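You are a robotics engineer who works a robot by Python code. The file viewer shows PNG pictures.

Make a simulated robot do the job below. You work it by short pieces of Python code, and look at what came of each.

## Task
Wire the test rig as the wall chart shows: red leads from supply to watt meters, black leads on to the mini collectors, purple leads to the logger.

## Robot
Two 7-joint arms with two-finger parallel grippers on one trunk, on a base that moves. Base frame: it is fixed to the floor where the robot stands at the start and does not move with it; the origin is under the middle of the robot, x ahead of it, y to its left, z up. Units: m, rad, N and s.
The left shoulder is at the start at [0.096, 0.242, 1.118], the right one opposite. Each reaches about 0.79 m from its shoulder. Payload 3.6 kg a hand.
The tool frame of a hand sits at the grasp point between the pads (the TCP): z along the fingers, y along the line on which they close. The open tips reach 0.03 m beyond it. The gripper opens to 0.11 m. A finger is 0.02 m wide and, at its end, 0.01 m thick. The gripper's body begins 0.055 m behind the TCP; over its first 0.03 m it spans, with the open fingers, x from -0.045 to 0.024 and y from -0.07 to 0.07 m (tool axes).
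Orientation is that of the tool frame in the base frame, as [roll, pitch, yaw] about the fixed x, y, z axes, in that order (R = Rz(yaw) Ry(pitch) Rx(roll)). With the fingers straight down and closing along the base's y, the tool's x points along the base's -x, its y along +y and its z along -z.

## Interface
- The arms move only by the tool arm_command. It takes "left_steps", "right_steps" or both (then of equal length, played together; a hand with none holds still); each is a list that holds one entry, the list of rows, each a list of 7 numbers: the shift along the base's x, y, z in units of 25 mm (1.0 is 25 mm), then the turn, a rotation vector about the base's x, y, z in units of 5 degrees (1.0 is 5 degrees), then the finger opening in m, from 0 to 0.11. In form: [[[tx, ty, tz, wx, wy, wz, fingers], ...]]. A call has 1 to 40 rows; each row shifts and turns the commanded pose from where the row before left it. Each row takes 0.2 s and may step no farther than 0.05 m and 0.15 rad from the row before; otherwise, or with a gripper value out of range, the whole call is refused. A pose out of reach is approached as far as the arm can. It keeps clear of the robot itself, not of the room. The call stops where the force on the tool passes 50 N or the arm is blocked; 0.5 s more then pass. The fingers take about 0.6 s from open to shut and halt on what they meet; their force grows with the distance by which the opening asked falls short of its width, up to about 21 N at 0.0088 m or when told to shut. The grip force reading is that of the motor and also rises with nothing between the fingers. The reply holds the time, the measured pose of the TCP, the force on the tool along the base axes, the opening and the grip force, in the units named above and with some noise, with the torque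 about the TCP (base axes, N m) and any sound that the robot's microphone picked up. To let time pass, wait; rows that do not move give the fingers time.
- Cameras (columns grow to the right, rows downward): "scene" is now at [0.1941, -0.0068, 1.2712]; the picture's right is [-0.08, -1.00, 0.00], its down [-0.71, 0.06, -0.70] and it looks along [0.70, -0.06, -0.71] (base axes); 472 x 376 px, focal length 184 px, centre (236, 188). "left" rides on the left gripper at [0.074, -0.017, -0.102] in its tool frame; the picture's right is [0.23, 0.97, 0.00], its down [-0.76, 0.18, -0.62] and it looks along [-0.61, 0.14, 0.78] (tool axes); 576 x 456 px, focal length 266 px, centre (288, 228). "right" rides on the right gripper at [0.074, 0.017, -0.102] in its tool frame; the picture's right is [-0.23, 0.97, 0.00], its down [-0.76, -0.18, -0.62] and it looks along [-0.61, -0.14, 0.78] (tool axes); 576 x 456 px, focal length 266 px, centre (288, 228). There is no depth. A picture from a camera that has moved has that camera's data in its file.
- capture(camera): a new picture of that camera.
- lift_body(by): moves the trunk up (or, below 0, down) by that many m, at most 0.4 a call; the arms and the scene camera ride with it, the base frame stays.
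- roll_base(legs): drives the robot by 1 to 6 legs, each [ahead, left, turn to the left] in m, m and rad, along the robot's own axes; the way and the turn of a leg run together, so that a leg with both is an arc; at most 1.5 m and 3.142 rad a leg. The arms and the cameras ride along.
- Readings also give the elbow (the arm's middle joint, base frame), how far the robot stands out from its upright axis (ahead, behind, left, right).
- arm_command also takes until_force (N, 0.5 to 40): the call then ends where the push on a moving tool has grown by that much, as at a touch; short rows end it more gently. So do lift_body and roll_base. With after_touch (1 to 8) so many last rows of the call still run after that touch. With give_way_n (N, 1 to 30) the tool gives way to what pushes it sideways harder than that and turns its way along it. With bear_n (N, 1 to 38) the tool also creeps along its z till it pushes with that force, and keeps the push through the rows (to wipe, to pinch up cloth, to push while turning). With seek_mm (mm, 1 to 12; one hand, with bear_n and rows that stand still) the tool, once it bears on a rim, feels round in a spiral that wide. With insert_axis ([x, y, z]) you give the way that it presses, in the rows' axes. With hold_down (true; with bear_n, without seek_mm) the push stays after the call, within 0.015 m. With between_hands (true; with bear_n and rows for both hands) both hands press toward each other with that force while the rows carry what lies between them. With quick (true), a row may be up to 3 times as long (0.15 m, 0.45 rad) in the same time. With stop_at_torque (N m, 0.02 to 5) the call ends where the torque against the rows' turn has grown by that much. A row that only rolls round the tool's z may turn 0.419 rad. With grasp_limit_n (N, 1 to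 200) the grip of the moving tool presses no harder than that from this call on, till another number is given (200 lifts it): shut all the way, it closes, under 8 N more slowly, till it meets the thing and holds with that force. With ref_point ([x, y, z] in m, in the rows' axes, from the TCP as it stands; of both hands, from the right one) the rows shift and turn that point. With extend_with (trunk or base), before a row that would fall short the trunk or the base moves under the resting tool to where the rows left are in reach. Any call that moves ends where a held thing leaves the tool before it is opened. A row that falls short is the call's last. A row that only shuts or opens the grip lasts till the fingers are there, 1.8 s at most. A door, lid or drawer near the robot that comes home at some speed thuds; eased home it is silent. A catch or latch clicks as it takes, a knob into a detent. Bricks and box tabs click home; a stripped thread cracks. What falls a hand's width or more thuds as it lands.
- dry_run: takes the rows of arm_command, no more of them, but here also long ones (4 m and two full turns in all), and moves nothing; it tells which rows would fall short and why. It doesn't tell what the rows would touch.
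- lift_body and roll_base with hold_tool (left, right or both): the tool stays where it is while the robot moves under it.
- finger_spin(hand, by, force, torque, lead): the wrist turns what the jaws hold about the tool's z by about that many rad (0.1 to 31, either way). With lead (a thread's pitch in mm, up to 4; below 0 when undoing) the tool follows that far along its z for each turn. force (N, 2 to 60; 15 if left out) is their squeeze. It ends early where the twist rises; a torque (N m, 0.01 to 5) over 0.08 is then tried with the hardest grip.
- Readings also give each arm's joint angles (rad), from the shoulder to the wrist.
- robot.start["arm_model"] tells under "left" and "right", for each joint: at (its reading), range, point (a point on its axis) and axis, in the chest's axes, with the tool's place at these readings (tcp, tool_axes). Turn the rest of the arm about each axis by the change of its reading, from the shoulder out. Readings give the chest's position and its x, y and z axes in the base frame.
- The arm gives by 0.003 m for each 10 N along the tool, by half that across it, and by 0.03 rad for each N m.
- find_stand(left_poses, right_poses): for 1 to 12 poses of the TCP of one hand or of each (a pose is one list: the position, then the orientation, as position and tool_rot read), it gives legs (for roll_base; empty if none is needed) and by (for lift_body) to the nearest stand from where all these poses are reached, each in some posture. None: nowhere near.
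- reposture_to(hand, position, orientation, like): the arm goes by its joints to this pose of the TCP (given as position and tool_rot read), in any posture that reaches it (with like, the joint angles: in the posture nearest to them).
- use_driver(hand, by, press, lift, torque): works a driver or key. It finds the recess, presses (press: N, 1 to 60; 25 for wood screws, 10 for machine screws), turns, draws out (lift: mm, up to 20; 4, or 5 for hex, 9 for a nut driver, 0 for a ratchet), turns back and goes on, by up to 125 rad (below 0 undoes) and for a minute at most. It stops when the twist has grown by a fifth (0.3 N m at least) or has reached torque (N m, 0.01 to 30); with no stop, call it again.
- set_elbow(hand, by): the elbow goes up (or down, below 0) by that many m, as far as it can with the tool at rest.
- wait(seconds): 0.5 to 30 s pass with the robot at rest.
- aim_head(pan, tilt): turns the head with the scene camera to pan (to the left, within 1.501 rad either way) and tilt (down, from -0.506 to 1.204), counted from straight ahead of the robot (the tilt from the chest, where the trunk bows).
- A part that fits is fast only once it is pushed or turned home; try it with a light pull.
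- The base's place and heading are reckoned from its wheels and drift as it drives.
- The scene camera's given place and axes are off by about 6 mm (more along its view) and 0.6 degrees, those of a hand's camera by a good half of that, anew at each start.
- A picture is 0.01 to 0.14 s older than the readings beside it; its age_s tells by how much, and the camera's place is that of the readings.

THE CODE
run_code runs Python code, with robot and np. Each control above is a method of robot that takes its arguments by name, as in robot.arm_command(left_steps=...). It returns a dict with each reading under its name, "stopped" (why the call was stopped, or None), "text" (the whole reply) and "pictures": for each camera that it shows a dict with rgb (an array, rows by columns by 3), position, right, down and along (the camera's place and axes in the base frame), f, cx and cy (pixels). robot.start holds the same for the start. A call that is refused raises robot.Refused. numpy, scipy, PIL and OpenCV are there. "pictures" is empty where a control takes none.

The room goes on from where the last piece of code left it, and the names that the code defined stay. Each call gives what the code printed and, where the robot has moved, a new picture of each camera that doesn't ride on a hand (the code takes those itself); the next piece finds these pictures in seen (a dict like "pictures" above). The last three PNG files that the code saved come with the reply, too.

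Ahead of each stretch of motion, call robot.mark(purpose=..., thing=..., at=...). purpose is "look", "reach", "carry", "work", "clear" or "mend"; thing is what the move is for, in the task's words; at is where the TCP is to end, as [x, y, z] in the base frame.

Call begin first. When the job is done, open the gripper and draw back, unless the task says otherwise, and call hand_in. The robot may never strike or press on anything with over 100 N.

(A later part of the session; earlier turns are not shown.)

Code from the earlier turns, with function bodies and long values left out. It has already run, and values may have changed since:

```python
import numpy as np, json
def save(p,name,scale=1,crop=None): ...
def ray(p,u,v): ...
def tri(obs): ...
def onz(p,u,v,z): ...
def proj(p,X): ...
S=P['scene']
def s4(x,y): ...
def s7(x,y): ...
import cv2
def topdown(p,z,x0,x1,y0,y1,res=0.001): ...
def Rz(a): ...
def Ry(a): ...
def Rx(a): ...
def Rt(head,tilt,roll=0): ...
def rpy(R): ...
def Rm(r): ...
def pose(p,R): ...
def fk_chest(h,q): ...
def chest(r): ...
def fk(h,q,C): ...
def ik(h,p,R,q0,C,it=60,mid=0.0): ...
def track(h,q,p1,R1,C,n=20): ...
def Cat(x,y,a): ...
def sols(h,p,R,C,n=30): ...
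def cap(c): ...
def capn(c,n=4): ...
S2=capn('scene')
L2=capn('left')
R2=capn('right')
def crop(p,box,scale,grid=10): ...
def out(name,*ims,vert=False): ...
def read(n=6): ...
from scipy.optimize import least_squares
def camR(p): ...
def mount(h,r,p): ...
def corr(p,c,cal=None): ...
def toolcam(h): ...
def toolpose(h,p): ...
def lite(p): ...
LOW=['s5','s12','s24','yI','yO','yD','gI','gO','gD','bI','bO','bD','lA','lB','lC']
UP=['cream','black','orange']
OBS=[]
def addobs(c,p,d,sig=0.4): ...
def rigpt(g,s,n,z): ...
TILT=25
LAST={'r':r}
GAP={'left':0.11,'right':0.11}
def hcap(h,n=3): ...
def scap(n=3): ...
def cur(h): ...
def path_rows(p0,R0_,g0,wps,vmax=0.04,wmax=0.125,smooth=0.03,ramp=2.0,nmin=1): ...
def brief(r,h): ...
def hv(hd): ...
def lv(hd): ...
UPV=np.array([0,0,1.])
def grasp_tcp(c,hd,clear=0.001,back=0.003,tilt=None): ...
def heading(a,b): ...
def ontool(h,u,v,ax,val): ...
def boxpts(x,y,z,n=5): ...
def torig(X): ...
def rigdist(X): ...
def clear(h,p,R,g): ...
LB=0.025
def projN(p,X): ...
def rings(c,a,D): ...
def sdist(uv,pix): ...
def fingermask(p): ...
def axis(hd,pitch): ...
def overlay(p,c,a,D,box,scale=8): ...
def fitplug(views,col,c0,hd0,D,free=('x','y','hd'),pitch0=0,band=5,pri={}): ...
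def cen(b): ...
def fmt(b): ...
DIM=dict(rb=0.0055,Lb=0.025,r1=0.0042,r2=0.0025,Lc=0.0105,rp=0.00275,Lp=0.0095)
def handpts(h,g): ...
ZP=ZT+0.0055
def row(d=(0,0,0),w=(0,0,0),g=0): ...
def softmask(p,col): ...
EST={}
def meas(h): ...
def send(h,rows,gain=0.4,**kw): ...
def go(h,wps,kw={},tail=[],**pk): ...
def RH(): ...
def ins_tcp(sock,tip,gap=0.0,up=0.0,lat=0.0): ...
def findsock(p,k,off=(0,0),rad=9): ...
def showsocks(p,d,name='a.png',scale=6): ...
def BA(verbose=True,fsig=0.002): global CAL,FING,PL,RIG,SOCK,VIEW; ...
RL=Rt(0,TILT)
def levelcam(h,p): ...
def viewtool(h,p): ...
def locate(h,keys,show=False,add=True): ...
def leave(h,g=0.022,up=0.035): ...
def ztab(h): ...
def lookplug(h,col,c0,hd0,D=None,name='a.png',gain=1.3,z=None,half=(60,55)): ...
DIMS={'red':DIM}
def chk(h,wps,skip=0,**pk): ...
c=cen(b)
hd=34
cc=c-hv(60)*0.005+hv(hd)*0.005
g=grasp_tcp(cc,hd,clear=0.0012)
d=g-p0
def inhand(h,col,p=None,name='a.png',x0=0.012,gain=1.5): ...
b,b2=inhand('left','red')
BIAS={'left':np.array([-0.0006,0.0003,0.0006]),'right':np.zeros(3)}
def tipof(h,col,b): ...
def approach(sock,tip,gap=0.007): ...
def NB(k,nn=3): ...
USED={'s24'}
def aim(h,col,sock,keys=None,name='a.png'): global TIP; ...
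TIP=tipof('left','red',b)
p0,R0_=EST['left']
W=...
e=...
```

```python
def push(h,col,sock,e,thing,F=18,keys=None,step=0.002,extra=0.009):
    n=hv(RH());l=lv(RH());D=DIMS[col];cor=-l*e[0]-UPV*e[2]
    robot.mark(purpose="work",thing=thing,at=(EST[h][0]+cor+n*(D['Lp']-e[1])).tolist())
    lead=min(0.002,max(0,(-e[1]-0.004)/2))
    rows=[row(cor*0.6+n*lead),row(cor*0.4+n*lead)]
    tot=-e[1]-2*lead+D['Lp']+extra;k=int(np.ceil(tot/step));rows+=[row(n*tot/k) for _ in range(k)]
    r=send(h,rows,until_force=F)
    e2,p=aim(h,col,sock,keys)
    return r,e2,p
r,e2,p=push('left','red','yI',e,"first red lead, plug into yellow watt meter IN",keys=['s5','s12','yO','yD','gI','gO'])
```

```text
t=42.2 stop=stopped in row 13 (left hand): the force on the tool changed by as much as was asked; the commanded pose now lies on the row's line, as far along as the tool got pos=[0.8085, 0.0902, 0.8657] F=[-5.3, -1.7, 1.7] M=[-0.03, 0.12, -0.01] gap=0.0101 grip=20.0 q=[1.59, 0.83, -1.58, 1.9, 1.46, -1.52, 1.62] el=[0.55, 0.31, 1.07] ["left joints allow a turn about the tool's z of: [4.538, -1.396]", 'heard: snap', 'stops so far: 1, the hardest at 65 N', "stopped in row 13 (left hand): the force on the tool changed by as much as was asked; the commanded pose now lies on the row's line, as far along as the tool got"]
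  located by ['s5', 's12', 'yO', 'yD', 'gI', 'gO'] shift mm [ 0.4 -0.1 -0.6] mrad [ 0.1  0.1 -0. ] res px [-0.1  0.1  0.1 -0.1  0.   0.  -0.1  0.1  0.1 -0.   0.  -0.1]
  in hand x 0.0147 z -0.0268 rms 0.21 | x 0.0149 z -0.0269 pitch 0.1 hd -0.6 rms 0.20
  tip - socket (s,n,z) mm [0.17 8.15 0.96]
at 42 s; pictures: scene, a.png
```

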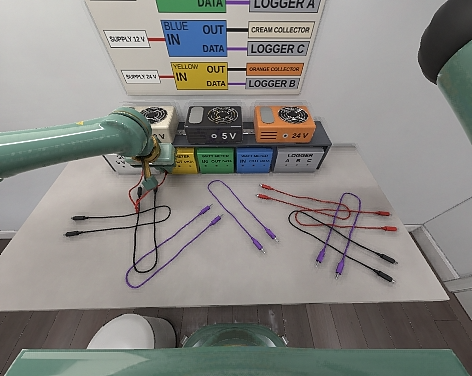

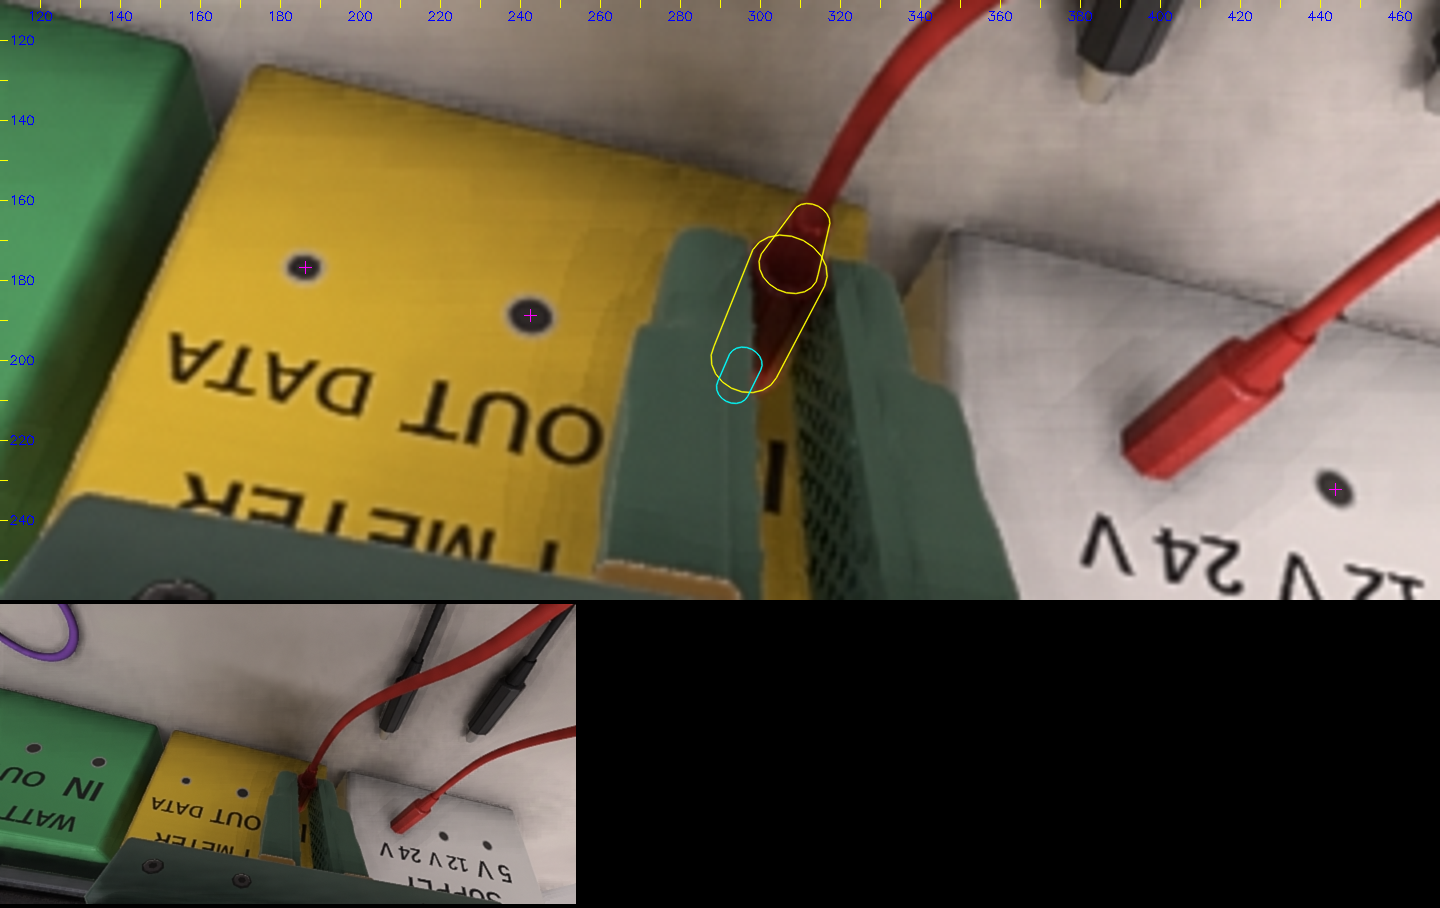

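```python
BIAS['left']=np.array([0,0.0003,0.0003]);USED.add('yI')
print('wall',onz(S,386,212,0),onz(S,420,245,0),onz(S,470,293,0),onz(R2,152,190,0),onz(R2,113,115,0),onz(R2,45,0,0))
Sc=corr(S2,'scene');Rc_=corr(R2,'right');Lc=corr(L2,'left')
INIT={}
for k,hd in (('R3a',-88),('R3b',-88)):
    b=fitplug([Rc_],'red',np.r_[PL[k][:2],ZP],hd,DIM);INIT[k]=b;print(k,np.round(cen(b),4),round(b['hd'],1))
def tgt(k,hd):return grasp_tcp(PL[k],hd)
TT=[('R3b',tgt('R3b',-88),-88),('5V',ins_tcp(SOCK['s5'],TIP,-0.01),5.7),('bI',ins_tcp(SOCK['bI'],TIP,-0.01),5.7),('R2a',tgt('R2a',65),65),('R2a',tgt('R2a',78),78),('K1a',tgt('K1a',100),100),('K1b',tgt('K1b',100),100),('K3a',tgt('K3a',-115),-115),('cream',ins_tcp(SOCK['cream'],TIP,-0.01),5.7),('orange',ins_tcp(SOCK['orange'],TIP,-0.01),5.7),('lC',ins_tcp(SOCK['lC'],TIP,-0.01),5.7),('P2',[0.63,-0.185,0.83],-138),('P3',[0.61,-0.35,0.83],-205)]
for st in [(0.285,-0.34,0.077),(0.29,-0.40,0.077)]:
    C=Cat(*st);print(st)
    for nme,p_,hd in TT:
        rs=sols('left',p_,Rt(hd,TILT),C,12)
        print('  ',nme,hd,' | '.join(str(np.round(rs[k][1],1))+' %.2f'%rs[k][2][2] for k in sorted(rs)))
```

```text
wall [ 1.0496 -1.3695  0.    ] [ 0.7393 -1.4229  0.    ] [ 0.4129 -1.4823  0.    ] [ 1.1669 -1.4257  0.    ] [ 0.7924 -1.4202  0.    ] [ 0.408  -1.4423  0.    ]
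R3a [ 0.6932 -0.5466  0.804 ] -88.8
R3b [ 0.7396 -0.5465  0.804 ] -89.4
(0.285, -0.34, 0.077)
   R3b -88 [ 1.7 -0.3 -1.9  1.2  2.  -0.9  0. ] 1.10 | [ 1.8 -0.3 -2.   1.2 -1.5  0.9  2.7] 1.11
   5V 5.7 [ 1.3  1.3 -1.2  1.5  1.7 -1.2  0.5] 1.08 | [ 0.9  1.3 -0.7  1.5 -2.2  1.3  2.9] 1.05
   bI 5.7 [ 1.6  0.7 -1.6  1.9  1.4 -1.6  1.8] 1.06 | [ 1.9  0.6 -2.   1.9 -2.4  1.3 -2.1] 1.13
   R2a 65 [ 1.6  0.3 -1.8  1.7  1.9 -2.2 -3. ] 1.07
   R2a 78 [ 2.   0.1 -2.2  1.6 -2.1  1.7 -0.9] 1.15
   K1a 100 [ 1.3  1.5 -1.4  1.7  1.6 -1.7  2.5] 1.09 | [ 1.2  1.5 -1.3  1.7 -2.6  1.7 -1.7] 1.09
   K1b 100 [ 1.8  1.6 -1.9  1.9  1.6 -1.7  2.6] 1.11 | [ 1.5  1.6 -1.7  1.9 -2.6  1.7 -1.6] 1.11
   K3a -115 [ 1.6 -0.1 -1.8  1.6  1.9 -1.1 -0. ] 1.07 | [ 1.7 -0.2 -1.9  1.6 -1.8  1.   2.5] 1.08
   cream 5.7 [ 1.4  1.2 -1.1  1.7  1.8 -1.6  0.9] 1.09 | [ 1.1  1.1 -0.6  1.7 -2.6  1.9  2.9] 1.03
   orange 5.7 [ 1.6  0.3 -1.3  1.6  1.7 -2.1  2. ] 1.06 | [ 2.   0.3 -1.8  1.6 -2.3  1.6 -2.2] 1.17
   lC 5.7 [ 1.7  0.  -1.7  1.4  1.5 -1.7  2. ] 1.08 | [ 1.9 -0.  -2.   1.4 -2.2  1.3 -1.9] 1.14
   P2 -138 [ 1.7  0.8 -1.9  2.1  2.1 -1.3 -0.9] 1.09 | [ 1.9  0.7 -2.1  2.1 -1.6  1.2  1.5] 1.12
   P3 -205 [ 1.6 -0.  -1.7  1.7  2.4 -1.9 -1.4] 1.05 | [ 1.7 -0.  -1.9  1.7 -1.8  1.8  0.6] 1.08
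(0.29, -0.4, 0.077)
   R3b -88 [ 1.9 -0.2 -2.1  1.4  2.  -0.8  0.1] 1.13 | [ 1.7 -0.1 -1.9  1.4 -1.8  1.   2.8] 1.09
   5V 5.7 [ 1.3  1.3 -1.2  1.3  1.8 -1.2  0.3] 1.08 | [ 1.7  1.3 -1.8  1.3 -1.8  1.   2.8] 1.11
   bI 5.7 [ 1.6  0.8 -1.7  1.9  1.4 -1.5  1.7] 1.08 | [ 1.7  0.8 -1.8  1.9 -2.5  1.4 -2.3] 1.10
   R2a 65 [ 1.8  0.4 -2.   1.9 -2.5  1.9 -1.2] 1.11
   R2a 78 [ 1.5  0.4 -1.7  1.8  2.  -2.3 -2.8] 1.05 | [ 1.9  0.3 -2.1  1.8 -2.3  1.8 -1. ] 1.13
   K1a 100 [ 1.3  1.5 -1.4  1.5  1.6 -1.6  2.3] 1.10 | [ 0.7  1.4 -0.7  1.5 -2.6  1.7 -1.9] 1.07
   K1b 100 [ 1.7  1.6 -1.8  1.7  1.5 -1.5  2.3] 1.11 | [ 1.4  1.6 -1.6  1.7 -2.5  1.5 -1.7] 1.11
   K3a -115 [ 1.7  0.  -1.9  1.8  1.8 -1.1 -0. ] 1.08 | [ 1.8 -0.  -1.9  1.8 -1.8  0.9  2.6] 1.11
   cream 5.7 [ 1.3  1.2 -0.9  1.5  1.8 -1.6  0.7] 1.08 | [ 1.5  1.3 -1.2  1.5 -2.2  1.5  3. ] 1.10
   orange 5.7 [ 1.7  0.5 -1.4  1.7  1.7 -1.9  1.9] 1.10 | [ 1.9  0.5 -1.7  1.7 -2.4  1.6 -2.3] 1.15 | [ 1.2  0.2 -0.8  1.7  2.7  2.6  3. ] 0.97
   lC 5.7 [ 2.   0.1 -2.1  1.6  1.6 -1.3  2. ] 1.16 | [ 2.   0.1 -2.1  1.6 -2.1  1.2 -1.8] 1.18
   P2 -138 [ 1.6  1.  -1.7  2.1  2.2 -1.5 -1. ] 1.07 | [ 1.7  1.  -1.9  2.1 -1.8  1.4  1.3] 1.09
   P3 -205 [ 1.8  0.1 -1.9  1.8  2.4 -1.7 -1.5] 1.10 | [ 1.6  0.2 -1.7  1.8 -2.1  1.9  0.5] 1.05
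at 42 s; pictures: none, as the robot has not moved
```

```python
def release(h,thing,g=0.022):
    robot.mark(purpose="clear",thing=thing,at=leave(h)[0].tolist())
    return [row(-hv(RH())*0.0005,g=g),row(g=g)]
def goL(h,thing,wps,g=0.022,**pk):
    """open, then leave along wps, in one call"""
    pre=release(h,thing,g);GAP[h]=g;p0,R0_=EST[h]
    return send(h,pre+path_rows(p0+np.array(pre[0][:3])*0.025,R0_,g,wps,**pk))
W=[leave('left'),(np.array([0.745,0.04,0.955]),Rt(-10,TILT),0.026)]
GAP['left']=0.022;chk('left',W)
r=goL('left',"first red lead, plug in yellow watt meter IN",W)
Sa=scap()
robot.mark(purpose="reach",thing="second red lead (far right), first plug",at=tgt('R3b',-89).tolist())
r=robot.roll_base(legs=[[0.0,-0.2,0.0]]);LAST['r']=r;brief(r,'left');print(r['robot x, y, heading'])
EST['left']=meas('left');EST['right']=meas('right')
Sb=scap();Hb=hcap('left')
out('a.png',crop(Sa,(50,110,300,300),5))
out('b.png',crop(Sb,(0,100,400,300),4))
save(Hb,'l.png',2)
print({k:np.round(proj(Hb,SOCK[k]),1) for k in LOW[4:]})
```

```text
rows 6 | body-rig [29, 37, 52, 76, 96, 102] | finger-rig [9, 16, 31, 53, 73, 80] | table [0.1095 0.0378] | every row is in reach
t=45.1 stop=None pos=[0.7469, 0.0422, 0.9576] F=[-0.8, 0.5, 0.1] M=[-0.02, 0.01, 0.0] gap=0.0255 grip=0.1 q=[1.77, 0.87, -1.52, 2.21, 1.69, -1.69, 1.64] el=[0.55, 0.32, 1.12] ["left joints allow a turn about the tool's z of: [4.538, -1.396]", 'stops so far: 1, the hardest at 65 N']
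  track err mm [2.1 1.6 2. ] deg [ 0.24 -1.04  0.69]
t=46.9 stop=None pos=[0.7617, -0.1544, 0.9566] F=[-0.8, -0.2, -0.2] M=[-0.01, 0.0, -0.03] gap=0.0255 grip=0.0 q=[1.77, 0.87, -1.52, 2.21, 1.69, -1.69, 1.64] el=[0.57, 0.12, 1.11] ['stops so far: 1, the hardest at 65 N']
[0.279, -0.3579, 0.079]
{'yO': array([528.5, 171.5]), 'yD': array([490.5, 169.8]), 'gI': array([437.3, 167.4]), 'gO': array([401.3, 165.7]), 'gD': array([366.2, 164.1]), 'bI': array([317.1, 161.9]), 'bO': array([284. , 160.4]), 'bD': array([251.5, 158.9]), 'lA': array([187.3, 156. ]), 'lB': array([156.9, 154.6]), 'lC': array([127.2, 153.2])}
at 47 s; pictures: scene, a.png, b.png, l.png
```

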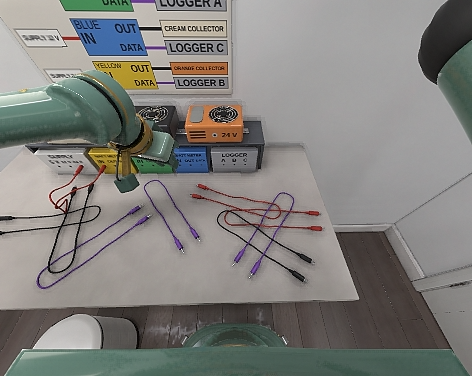

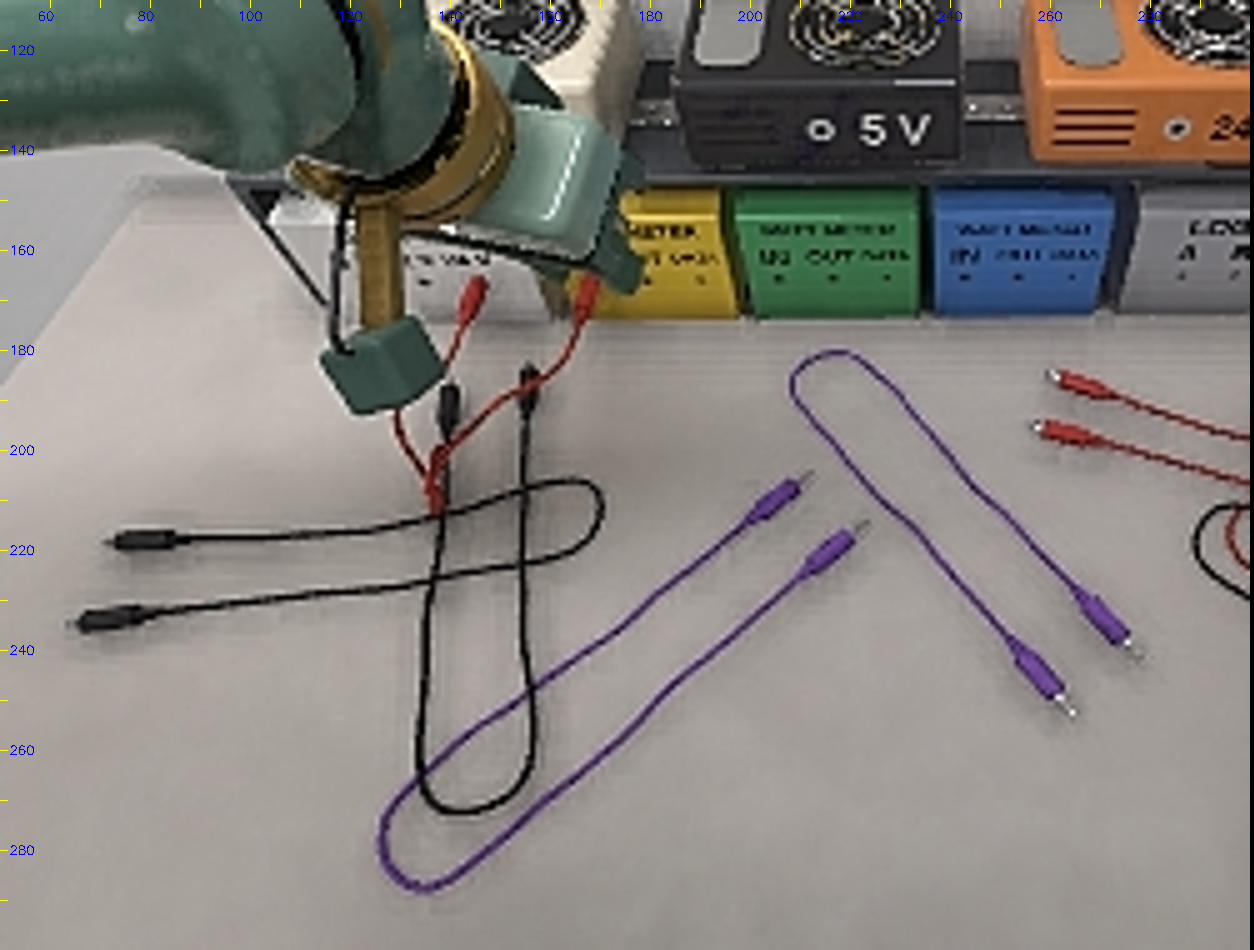

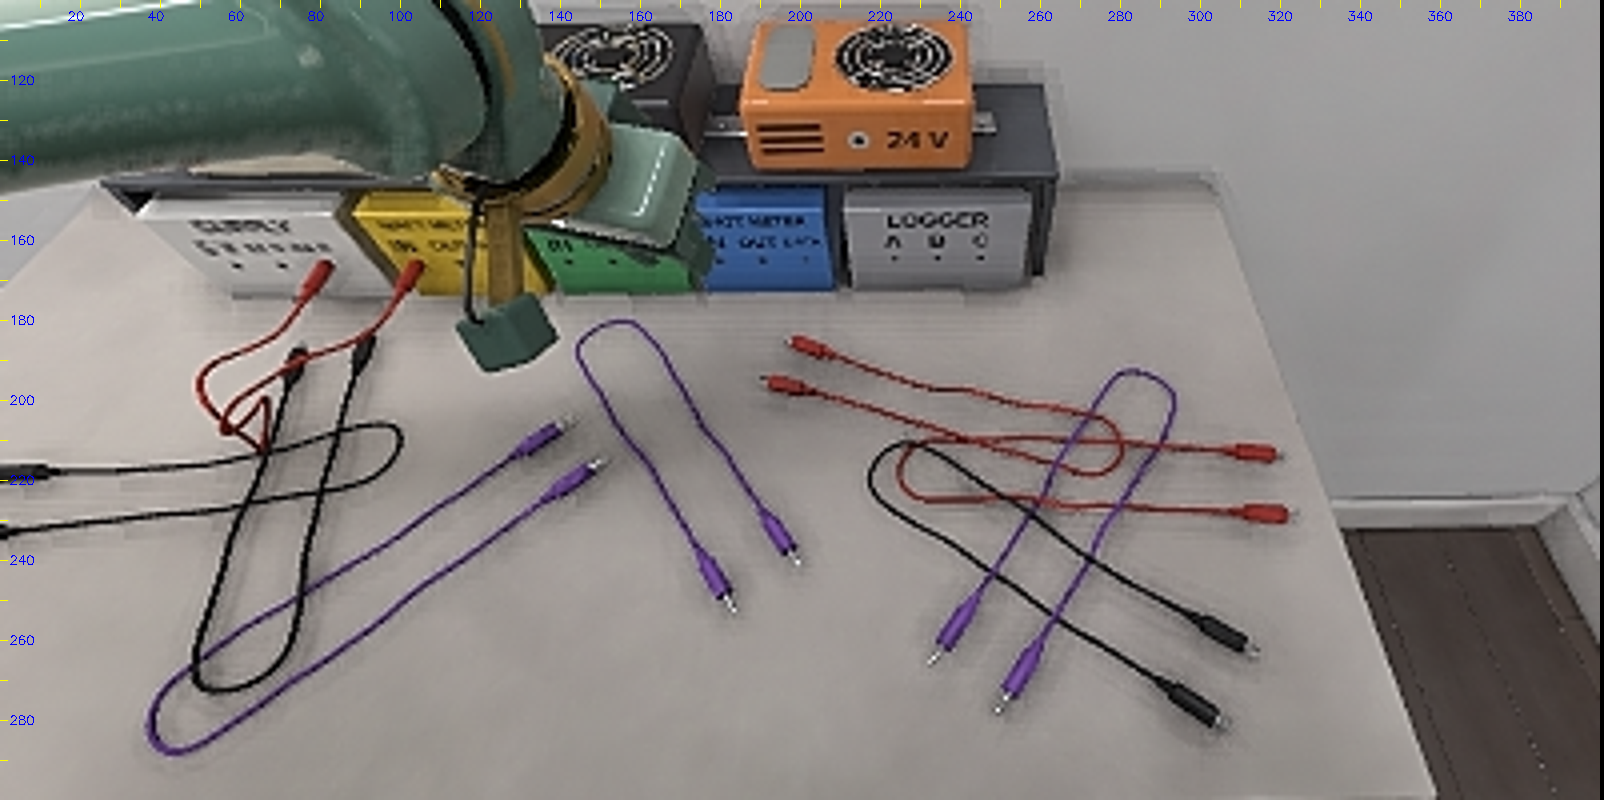

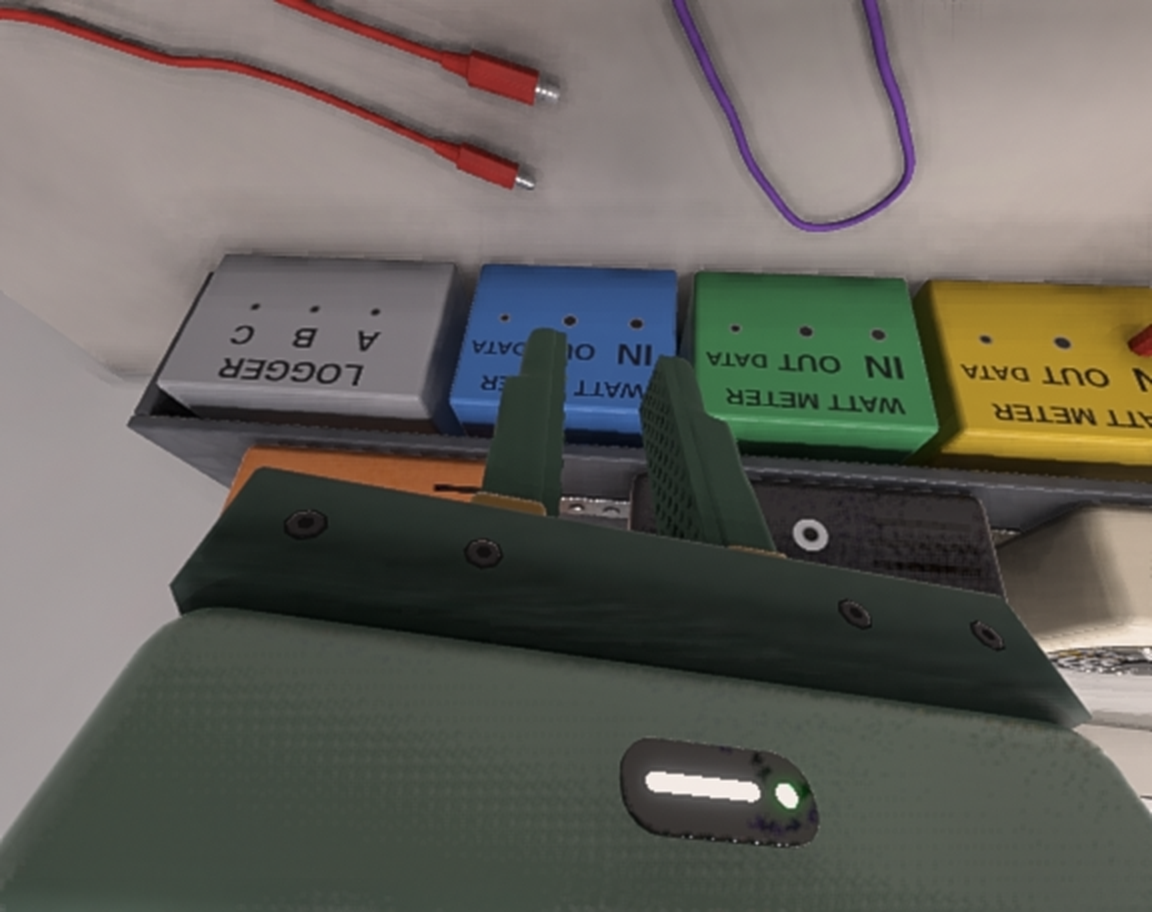

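```python
def redrift(views):
    """shift the world model by the odometry drift seen in these (camera, picture, {socket:uv})"""
    global OBS,SOCK,RIG,PL
    c0=np.array([0.85,-0.05,0])
    T_=lambda v,X:Rz(v[2])@(np.array(X)-c0)+c0+np.r_[v[:2],0]
    def res(v): return np.concatenate([(proj(p,T_(v,SOCK[k]))-uv)/sig for p,d,sig in views for k,uv in d.items()]+[v/np.array([0.01,0.01,0.01])])
    v=least_squares(res,np.zeros(3),x_scale=0.001,loss='soft_l1').x;print('drift',v,'res',np.round(res(v)[:-3],1))
    O2=[]
    for c,p,k,uv,sig in OBS:
        q=dict(p);q['position']=T_(v,p['position'])
        for a in ('right','down','along'): q[a]=Rz(v[2])@p[a]
        O2.append((c,q,k,uv,sig))
    OBS=O2;SOCK={k:T_(v,X) for k,X in SOCK.items()};PL={k:T_(v,X) for k,X in PL.items()};RIG=np.r_[T_(v,np.r_[RIG[:2],0])[:2],RIG[2]+v[2]]
db={k:findsock(Hb,k)[0] for k in LOW[4:]+['black']};showsocks(Hb,db,'a.png',4)
print({k:np.round(db[k]-proj(Hb,SOCK[k]),1).tolist() for k in db})
ds=dict(s5=(59.2,166.3),s12=(70.6,166.2),bO=(190.8,165),bD=(201.6,165),lA=(223.5,164.4),lB=(234.4,164.4),lC=(245.2,164.4),orange=(214.7,135))
print({k:np.round(ds[k]-proj(Sb,SOCK[k]),1).tolist() for k in ds})
redrift([(Hb,db,0.5),(Sb,ds,0.7)])
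addobs('left',Hb['raw'],db,0.3);addobs('scene',Sb['raw'],ds,0.4)
x=BA()
g=tgt('R3b',-89);hov=g+UPV*0.035-hv(-89)*0.008
W=[(np.array([0.745,-0.45,0.94]),Rt(-70,TILT),0.026),(hov,Rt(-89,TILT),0.026,0.03)]
chk('left',W)
```

```text
{'yO': [2.8, 0.0], 'yD': [2.3, -0.1], 'gI': [2.0, 0.1], 'gO': [1.7, 0.1], 'gD': [1.6, 0.2], 'bI': [1.2, 0.1], 'bO': [1.0, 0.1], 'bD': [0.9, 0.1], 'lA': [0.5, 0.3], 'lB': [0.5, -0.0], 'lC': [0.5, 0.3], 'black': [2.1, 0.6]}
{'s5': [-1.2, 0.3], 's12': [-0.9, 0.3], 'bO': [-0.5, 0.1], 'bD': [-0.5, 0.2], 'lA': [-0.7, -0.2], 'lB': [-0.5, -0.1], 'lC': [-0.4, 0.0], 'orange': [-0.5, -0.1]}
drift [-0.0005  0.0014  0.0013] res [-1.5 -0.7 -0.8 -0.3 -0.6 -0.7 -0.2 -0.6 -0.2 -0.8  0.5 -0.4  0.7 -0.3
  0.8 -0.4  1.5 -0.5  1.6  0.2  1.4 -0.4 -0.6 -1.3  0.8 -0.2  0.4 -0.2
  0.  -0.1  0.1 -0.3  0.3  0.3  0.1  0.1 -0.  -0.   0.   0.1]
rms 0.4814507071011393 rig,zs,zu,nu,zp,w,zt [ 0.85   -0.0568  0.1007  0.8373  0.9353  0.0193  0.8043  0.0097  0.0301] sd [0.0008 0.0005 0.002  0.0008 0.0008 0.0008 0.0007 0.0001 0.0005]
s [ 0.2896  0.2555  0.2214  0.1512  0.1171  0.0831  0.0341 -0.     -0.0341
 -0.0832 -0.1172 -0.1513 -0.2212 -0.2552 -0.2893  0.2003 -0.     -0.2   ]
left [-0.008   0.0008 -0.0045  0.0009  0.0002 -0.0093 -0.0003] sd [0.0003 0.0006 0.0007 0.0031 0.0018 0.0014 0.0019]
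right [ 0.002   0.0008  0.002   0.0024 -0.0004 -0.0029 -0.    ] sd [0.0005 0.0007 0.0006 0.0037 0.0026 0.0021 0.002 ]
scene [-0.002   0.0031  0.0032 -0.0013  0.0053 -0.0049 -0.    ] sd [0.0016 0.0024 0.0016 0.0043 0.0023 0.0019 0.002 ]
big []
fing [ 0.1  0.2  0.1 -2.2  1.3 -1.1 -0.5  0.5  0.  -0.   0.   0.1  0.3  0.2
 -0.3 -0.3  0.4  0.8 -0.6 -0.  -0.7  0.7]
last view [ 0.0001  0.     -0.0001 -0.0001  0.     -0.0004]
rows 15 | body-rig [107, 107, 108, 108, 107, 106, 106, 107, 116, 124, 122, 117, 119, 122, 123] | finger-rig [83, 85, 87, 90, 94, 98, 102, 107, 116, 128, 137, 146, 152, 159, 161] | table [0.1051 0.036 ] | every row is in reach
at 47 s; pictures: scene, a.png
```

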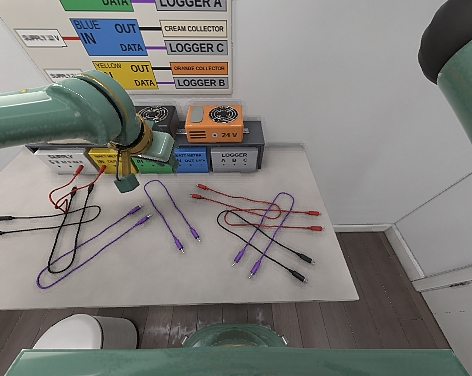

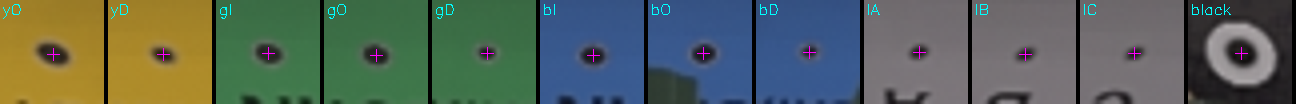

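```python
r=go('left',W)
b,q=lookplug('left','red',PL['R3b'],-89)
save(q,'l.png',2)
```

```text
t=50.3 stop=None pos=[0.7382, -0.5275, 0.8662] F=[0.2, 0.0, 0.1] M=[0.01, -0.02, -0.03] gap=0.0255 grip=0.0 q=[1.46, -0.16, -1.45, 1.31, 1.72, -1.44, 0.22] el=[0.65, -0.17, 1.03] ["left joints allow a turn about the tool's z of: [3.142, -2.793]", 'stops so far: 1, the hardest at 65 N']
  track err mm [-0.4 -1.   0.4] deg [ 0.03 -0.03  0.05]
  plug [ 0.7382 -0.5478  0.804 ] hd -89.5 rms 0.10
at 50 s; pictures: scene, a.png, l.png
```

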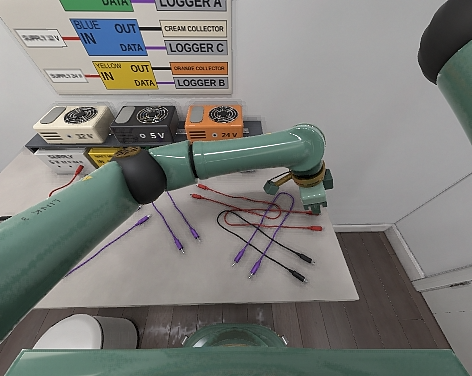

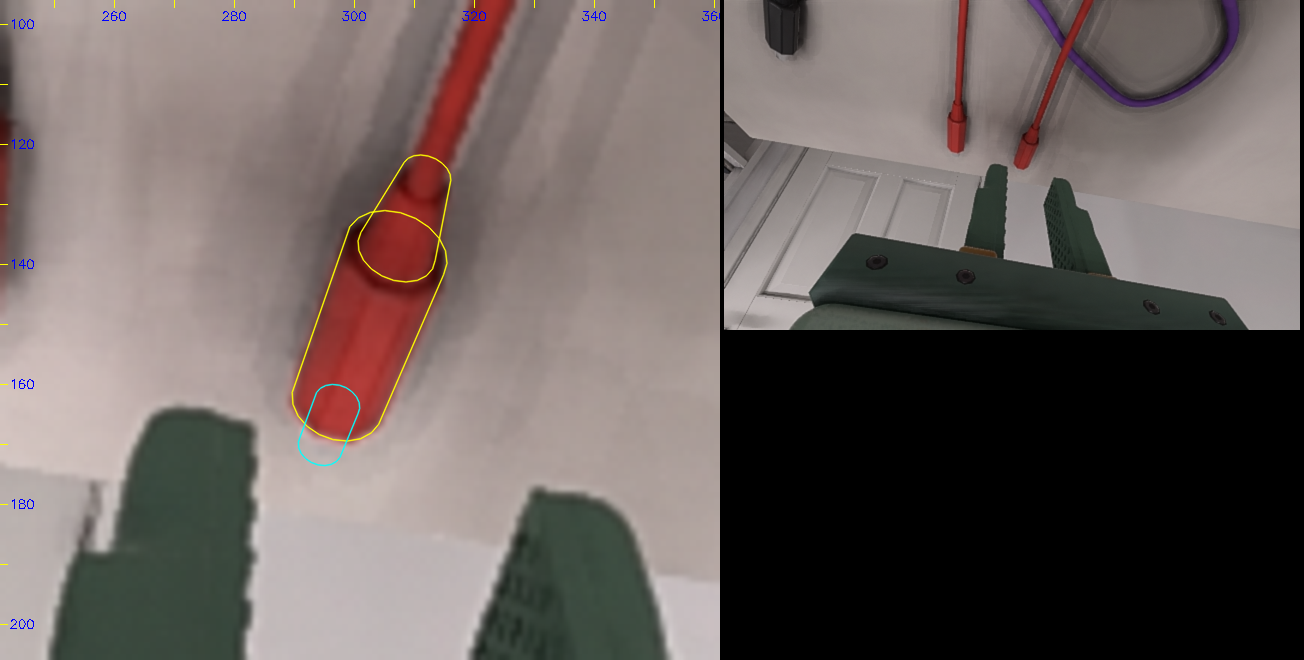

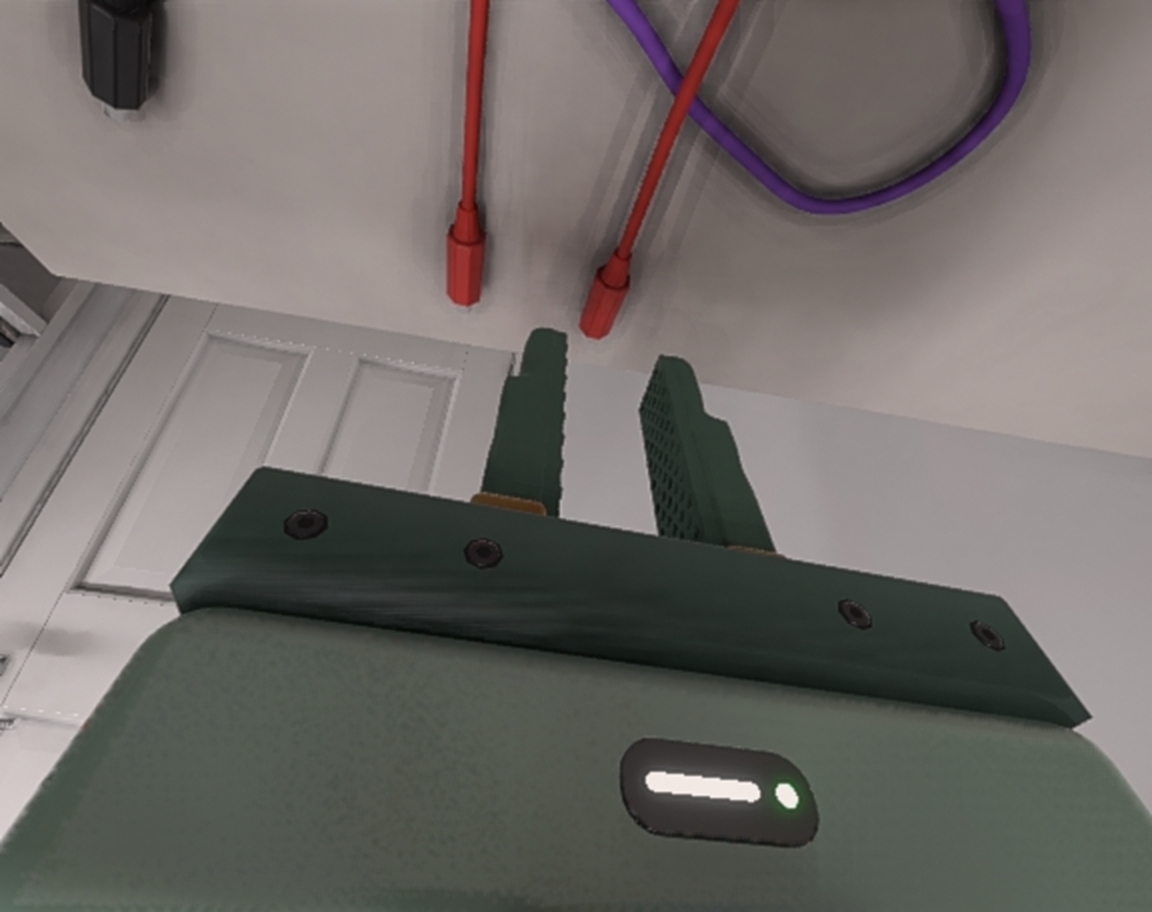

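```python
def pick(h,col,b,hd=None,gap=0.022,clear_=0.0012,back=0.004,name='b.png'):
    global LB
    hd=b['hd'] if hd is None else hd;LB=DIMS[col]['Lb']
    cc=cen(b)-hv(b['hd'])*0.005+hv(hd)*0.005
    g=grasp_tcp(cc,hd,clear=clear_,back=back)
    r=go(h,[(g+UPV*0.012,Rt(hd,TILT),gap,0.02),(g,Rt(hd,TILT),gap,0.01)],tail=[row(g=0.012),row(g=0),row(g=0)])
    return inhand(h,col,name=name)
bi,b2=pick('left','red',b)
p0,R0_=EST['left']
if 0.008<LAST['r']['left_finger_gap']<0.0125:
    TIP=tipof('left','red',bi)
    W=[(p0+[0.005,0.015,0.05],Rt(-85,TILT),0,0.025),(np.array([0.775,-0.36,0.92]),Rt(-45,TILT),0,0.03),(np.array([0.775,-0.08,0.925]),Rt(0,TILT),0,0.03)]
    if chk('left',W):
        robot.mark(purpose="carry",thing="second red lead, plug to supply 12 V",at=ins_tcp(SOCK['s12'],TIP,-0.0095).tolist())
        r=go('left',W)
        Sx=scap();out('a.png',crop(Sx,(60,130,350,300),5))
```

```text
t=52.4 stop=None pos=[0.7387, -0.5318, 0.8308] F=[-0.2, 0.1, 2.4] M=[-0.03, -0.05, -0.01] gap=0.0101 grip=20.5 q=[1.4, -0.19, -1.48, 1.24, 1.66, -1.39, 0.14] el=[0.64, -0.18, 1.01] ["left joints allow a turn about the tool's z of: [3.142, -2.793]", 'stops so far: 1, the hardest at 65 N']
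  track err mm [ 0.5  2.1 -0.5] deg [0.05 0.16 0.05]
  in hand x 0.0135 z -0.0269 rms 0.28 | x 0.0140 z -0.0272 pitch -4.1 hd -1.3 rms 0.20
rows 20 | body-rig [120, 120, 118, 111, 102, 101, 101, 86, 81, 80, 81, 82, 81, 80, 79, 78, 78, 78, 78, 78] | finger-rig [171, 167, 161, 151, 135, 119, 103, 90, 82, 77, 74, 71, 68, 65, 63, 61, 59, 57, 56, 55] | table [0.0727 0.0035] | every row is in reach
t=56.9 stop=None pos=[0.7757, -0.081, 0.925] F=[-0.4, -0.6, -0.3] M=[0.0, 0.02, 0.0] gap=0.0101 grip=20.9 q=[1.65, 1.02, -1.49, 2.13, 1.6, -1.63, 1.56] el=[0.52, 0.15, 1.1] ["left joints allow a turn about the tool's z of: [4.538, -1.396]", 'stops so far: 1, the hardest at 65 N']
  track err mm [ 1.5 -0.5 -0.5] deg [0.01 0.07 0.03]
at 58 s; pictures: scene, b.png, a.png
```

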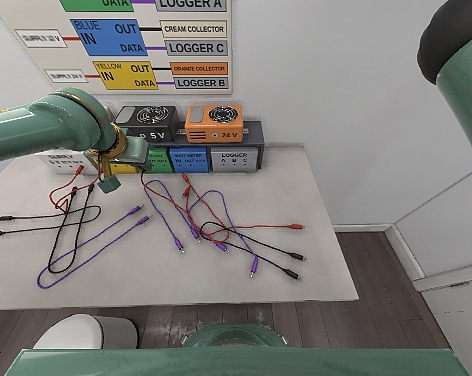

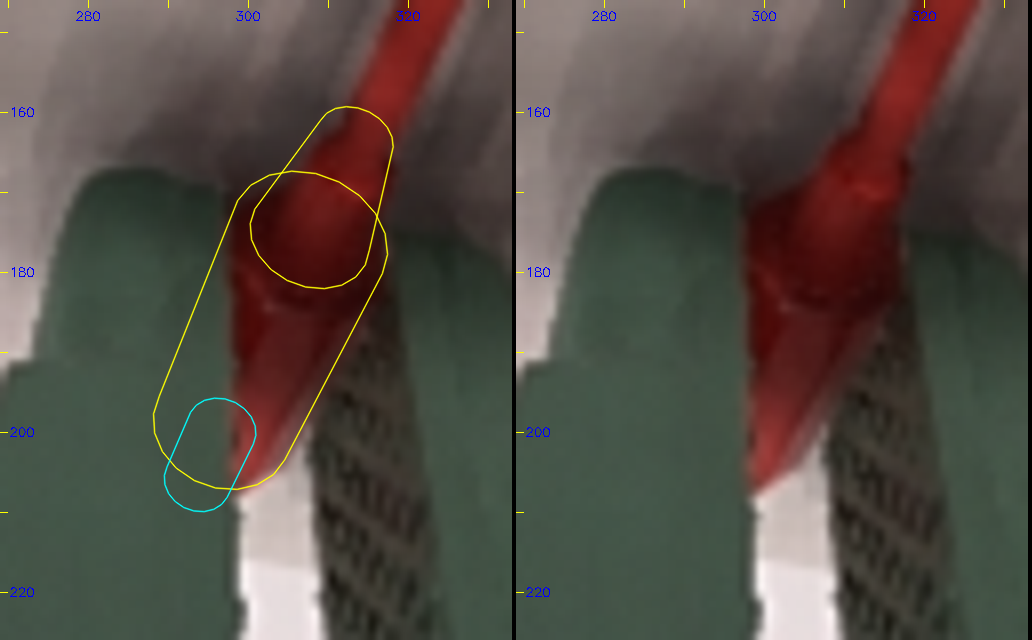

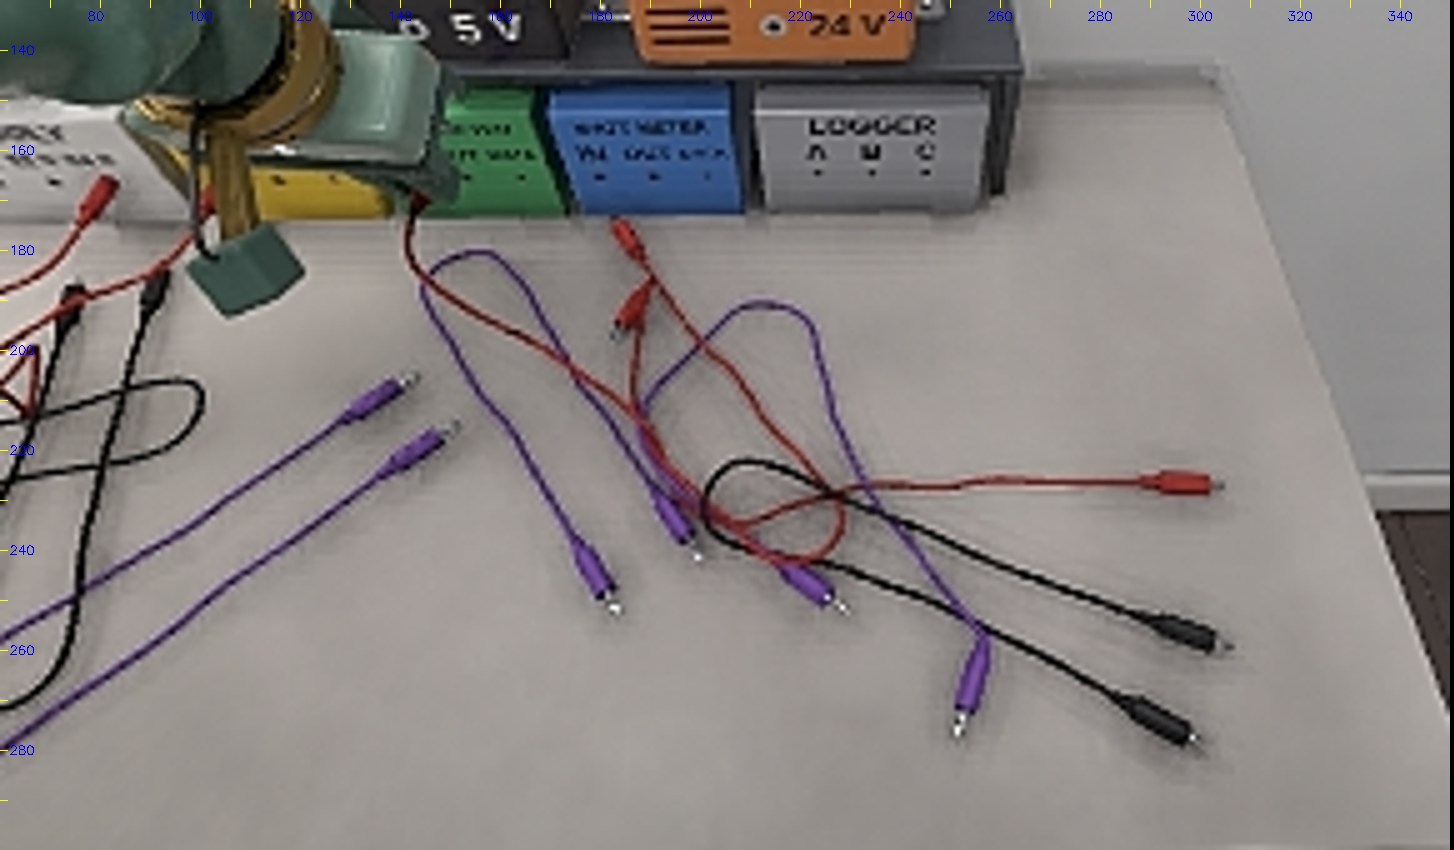

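```python
W=[(np.array([0.735,0.06,0.93]),Rt(8,TILT),0,0.03),(np.array([0.74,0.17,0.92]),Rt(RH(),TILT),0,0.03)]+approach('s12',TIP)
if chk('left',W):
    r=go('left',W)
    e,p=aim('left','red','s12',keys=['s5','yO','yD','gI'])
    Sx=scap();out('b.png',crop(Sx,(30,130,330,300),5))
```

```text
rows 15 | body-rig [78, 83, 89, 95, 101, 104, 102, 98, 94, 86, 75, 64, 53, 45, 43] | finger-rig [56, 60, 65, 71, 76, 80, 78, 74, 70, 63, 53, 41, 31, 23, 21] | table [0.1031 0.0339] | every row is in reach
t=60.9 stop=None pos=[0.7818, 0.1934, 0.863] F=[0.9, -0.6, 0.5] M=[-0.02, 0.0, 0.01] gap=0.0101 grip=21.2 q=[1.44, 1.38, -1.43, 1.59, 1.68, -1.12, 0.59] el=[0.42, 0.19, 1.09] ["left joints allow a turn about the tool's z of: [3.491, -2.269]", 'stops so far: 1, the hardest at 65 N']
  track err mm [ 0.4  1.3 -0.4] deg [ 0.38 -0.12 -0.12]
  located by ['yO'] shift mm [-1.  -0.6 -0.8] mrad [ 0.1  0.4 -0.3] res px [-0.  -0.1]
  in hand x 0.0147 z -0.0269 rms 0.32 | x 0.0163 z -0.0279 pitch -1.7 hd -3.5 rms 0.22
  tip - socket (s,n,z) mm [ 1.41 -5.83 -0.64]
at 61 s; pictures: scene, a.png, b.png
```

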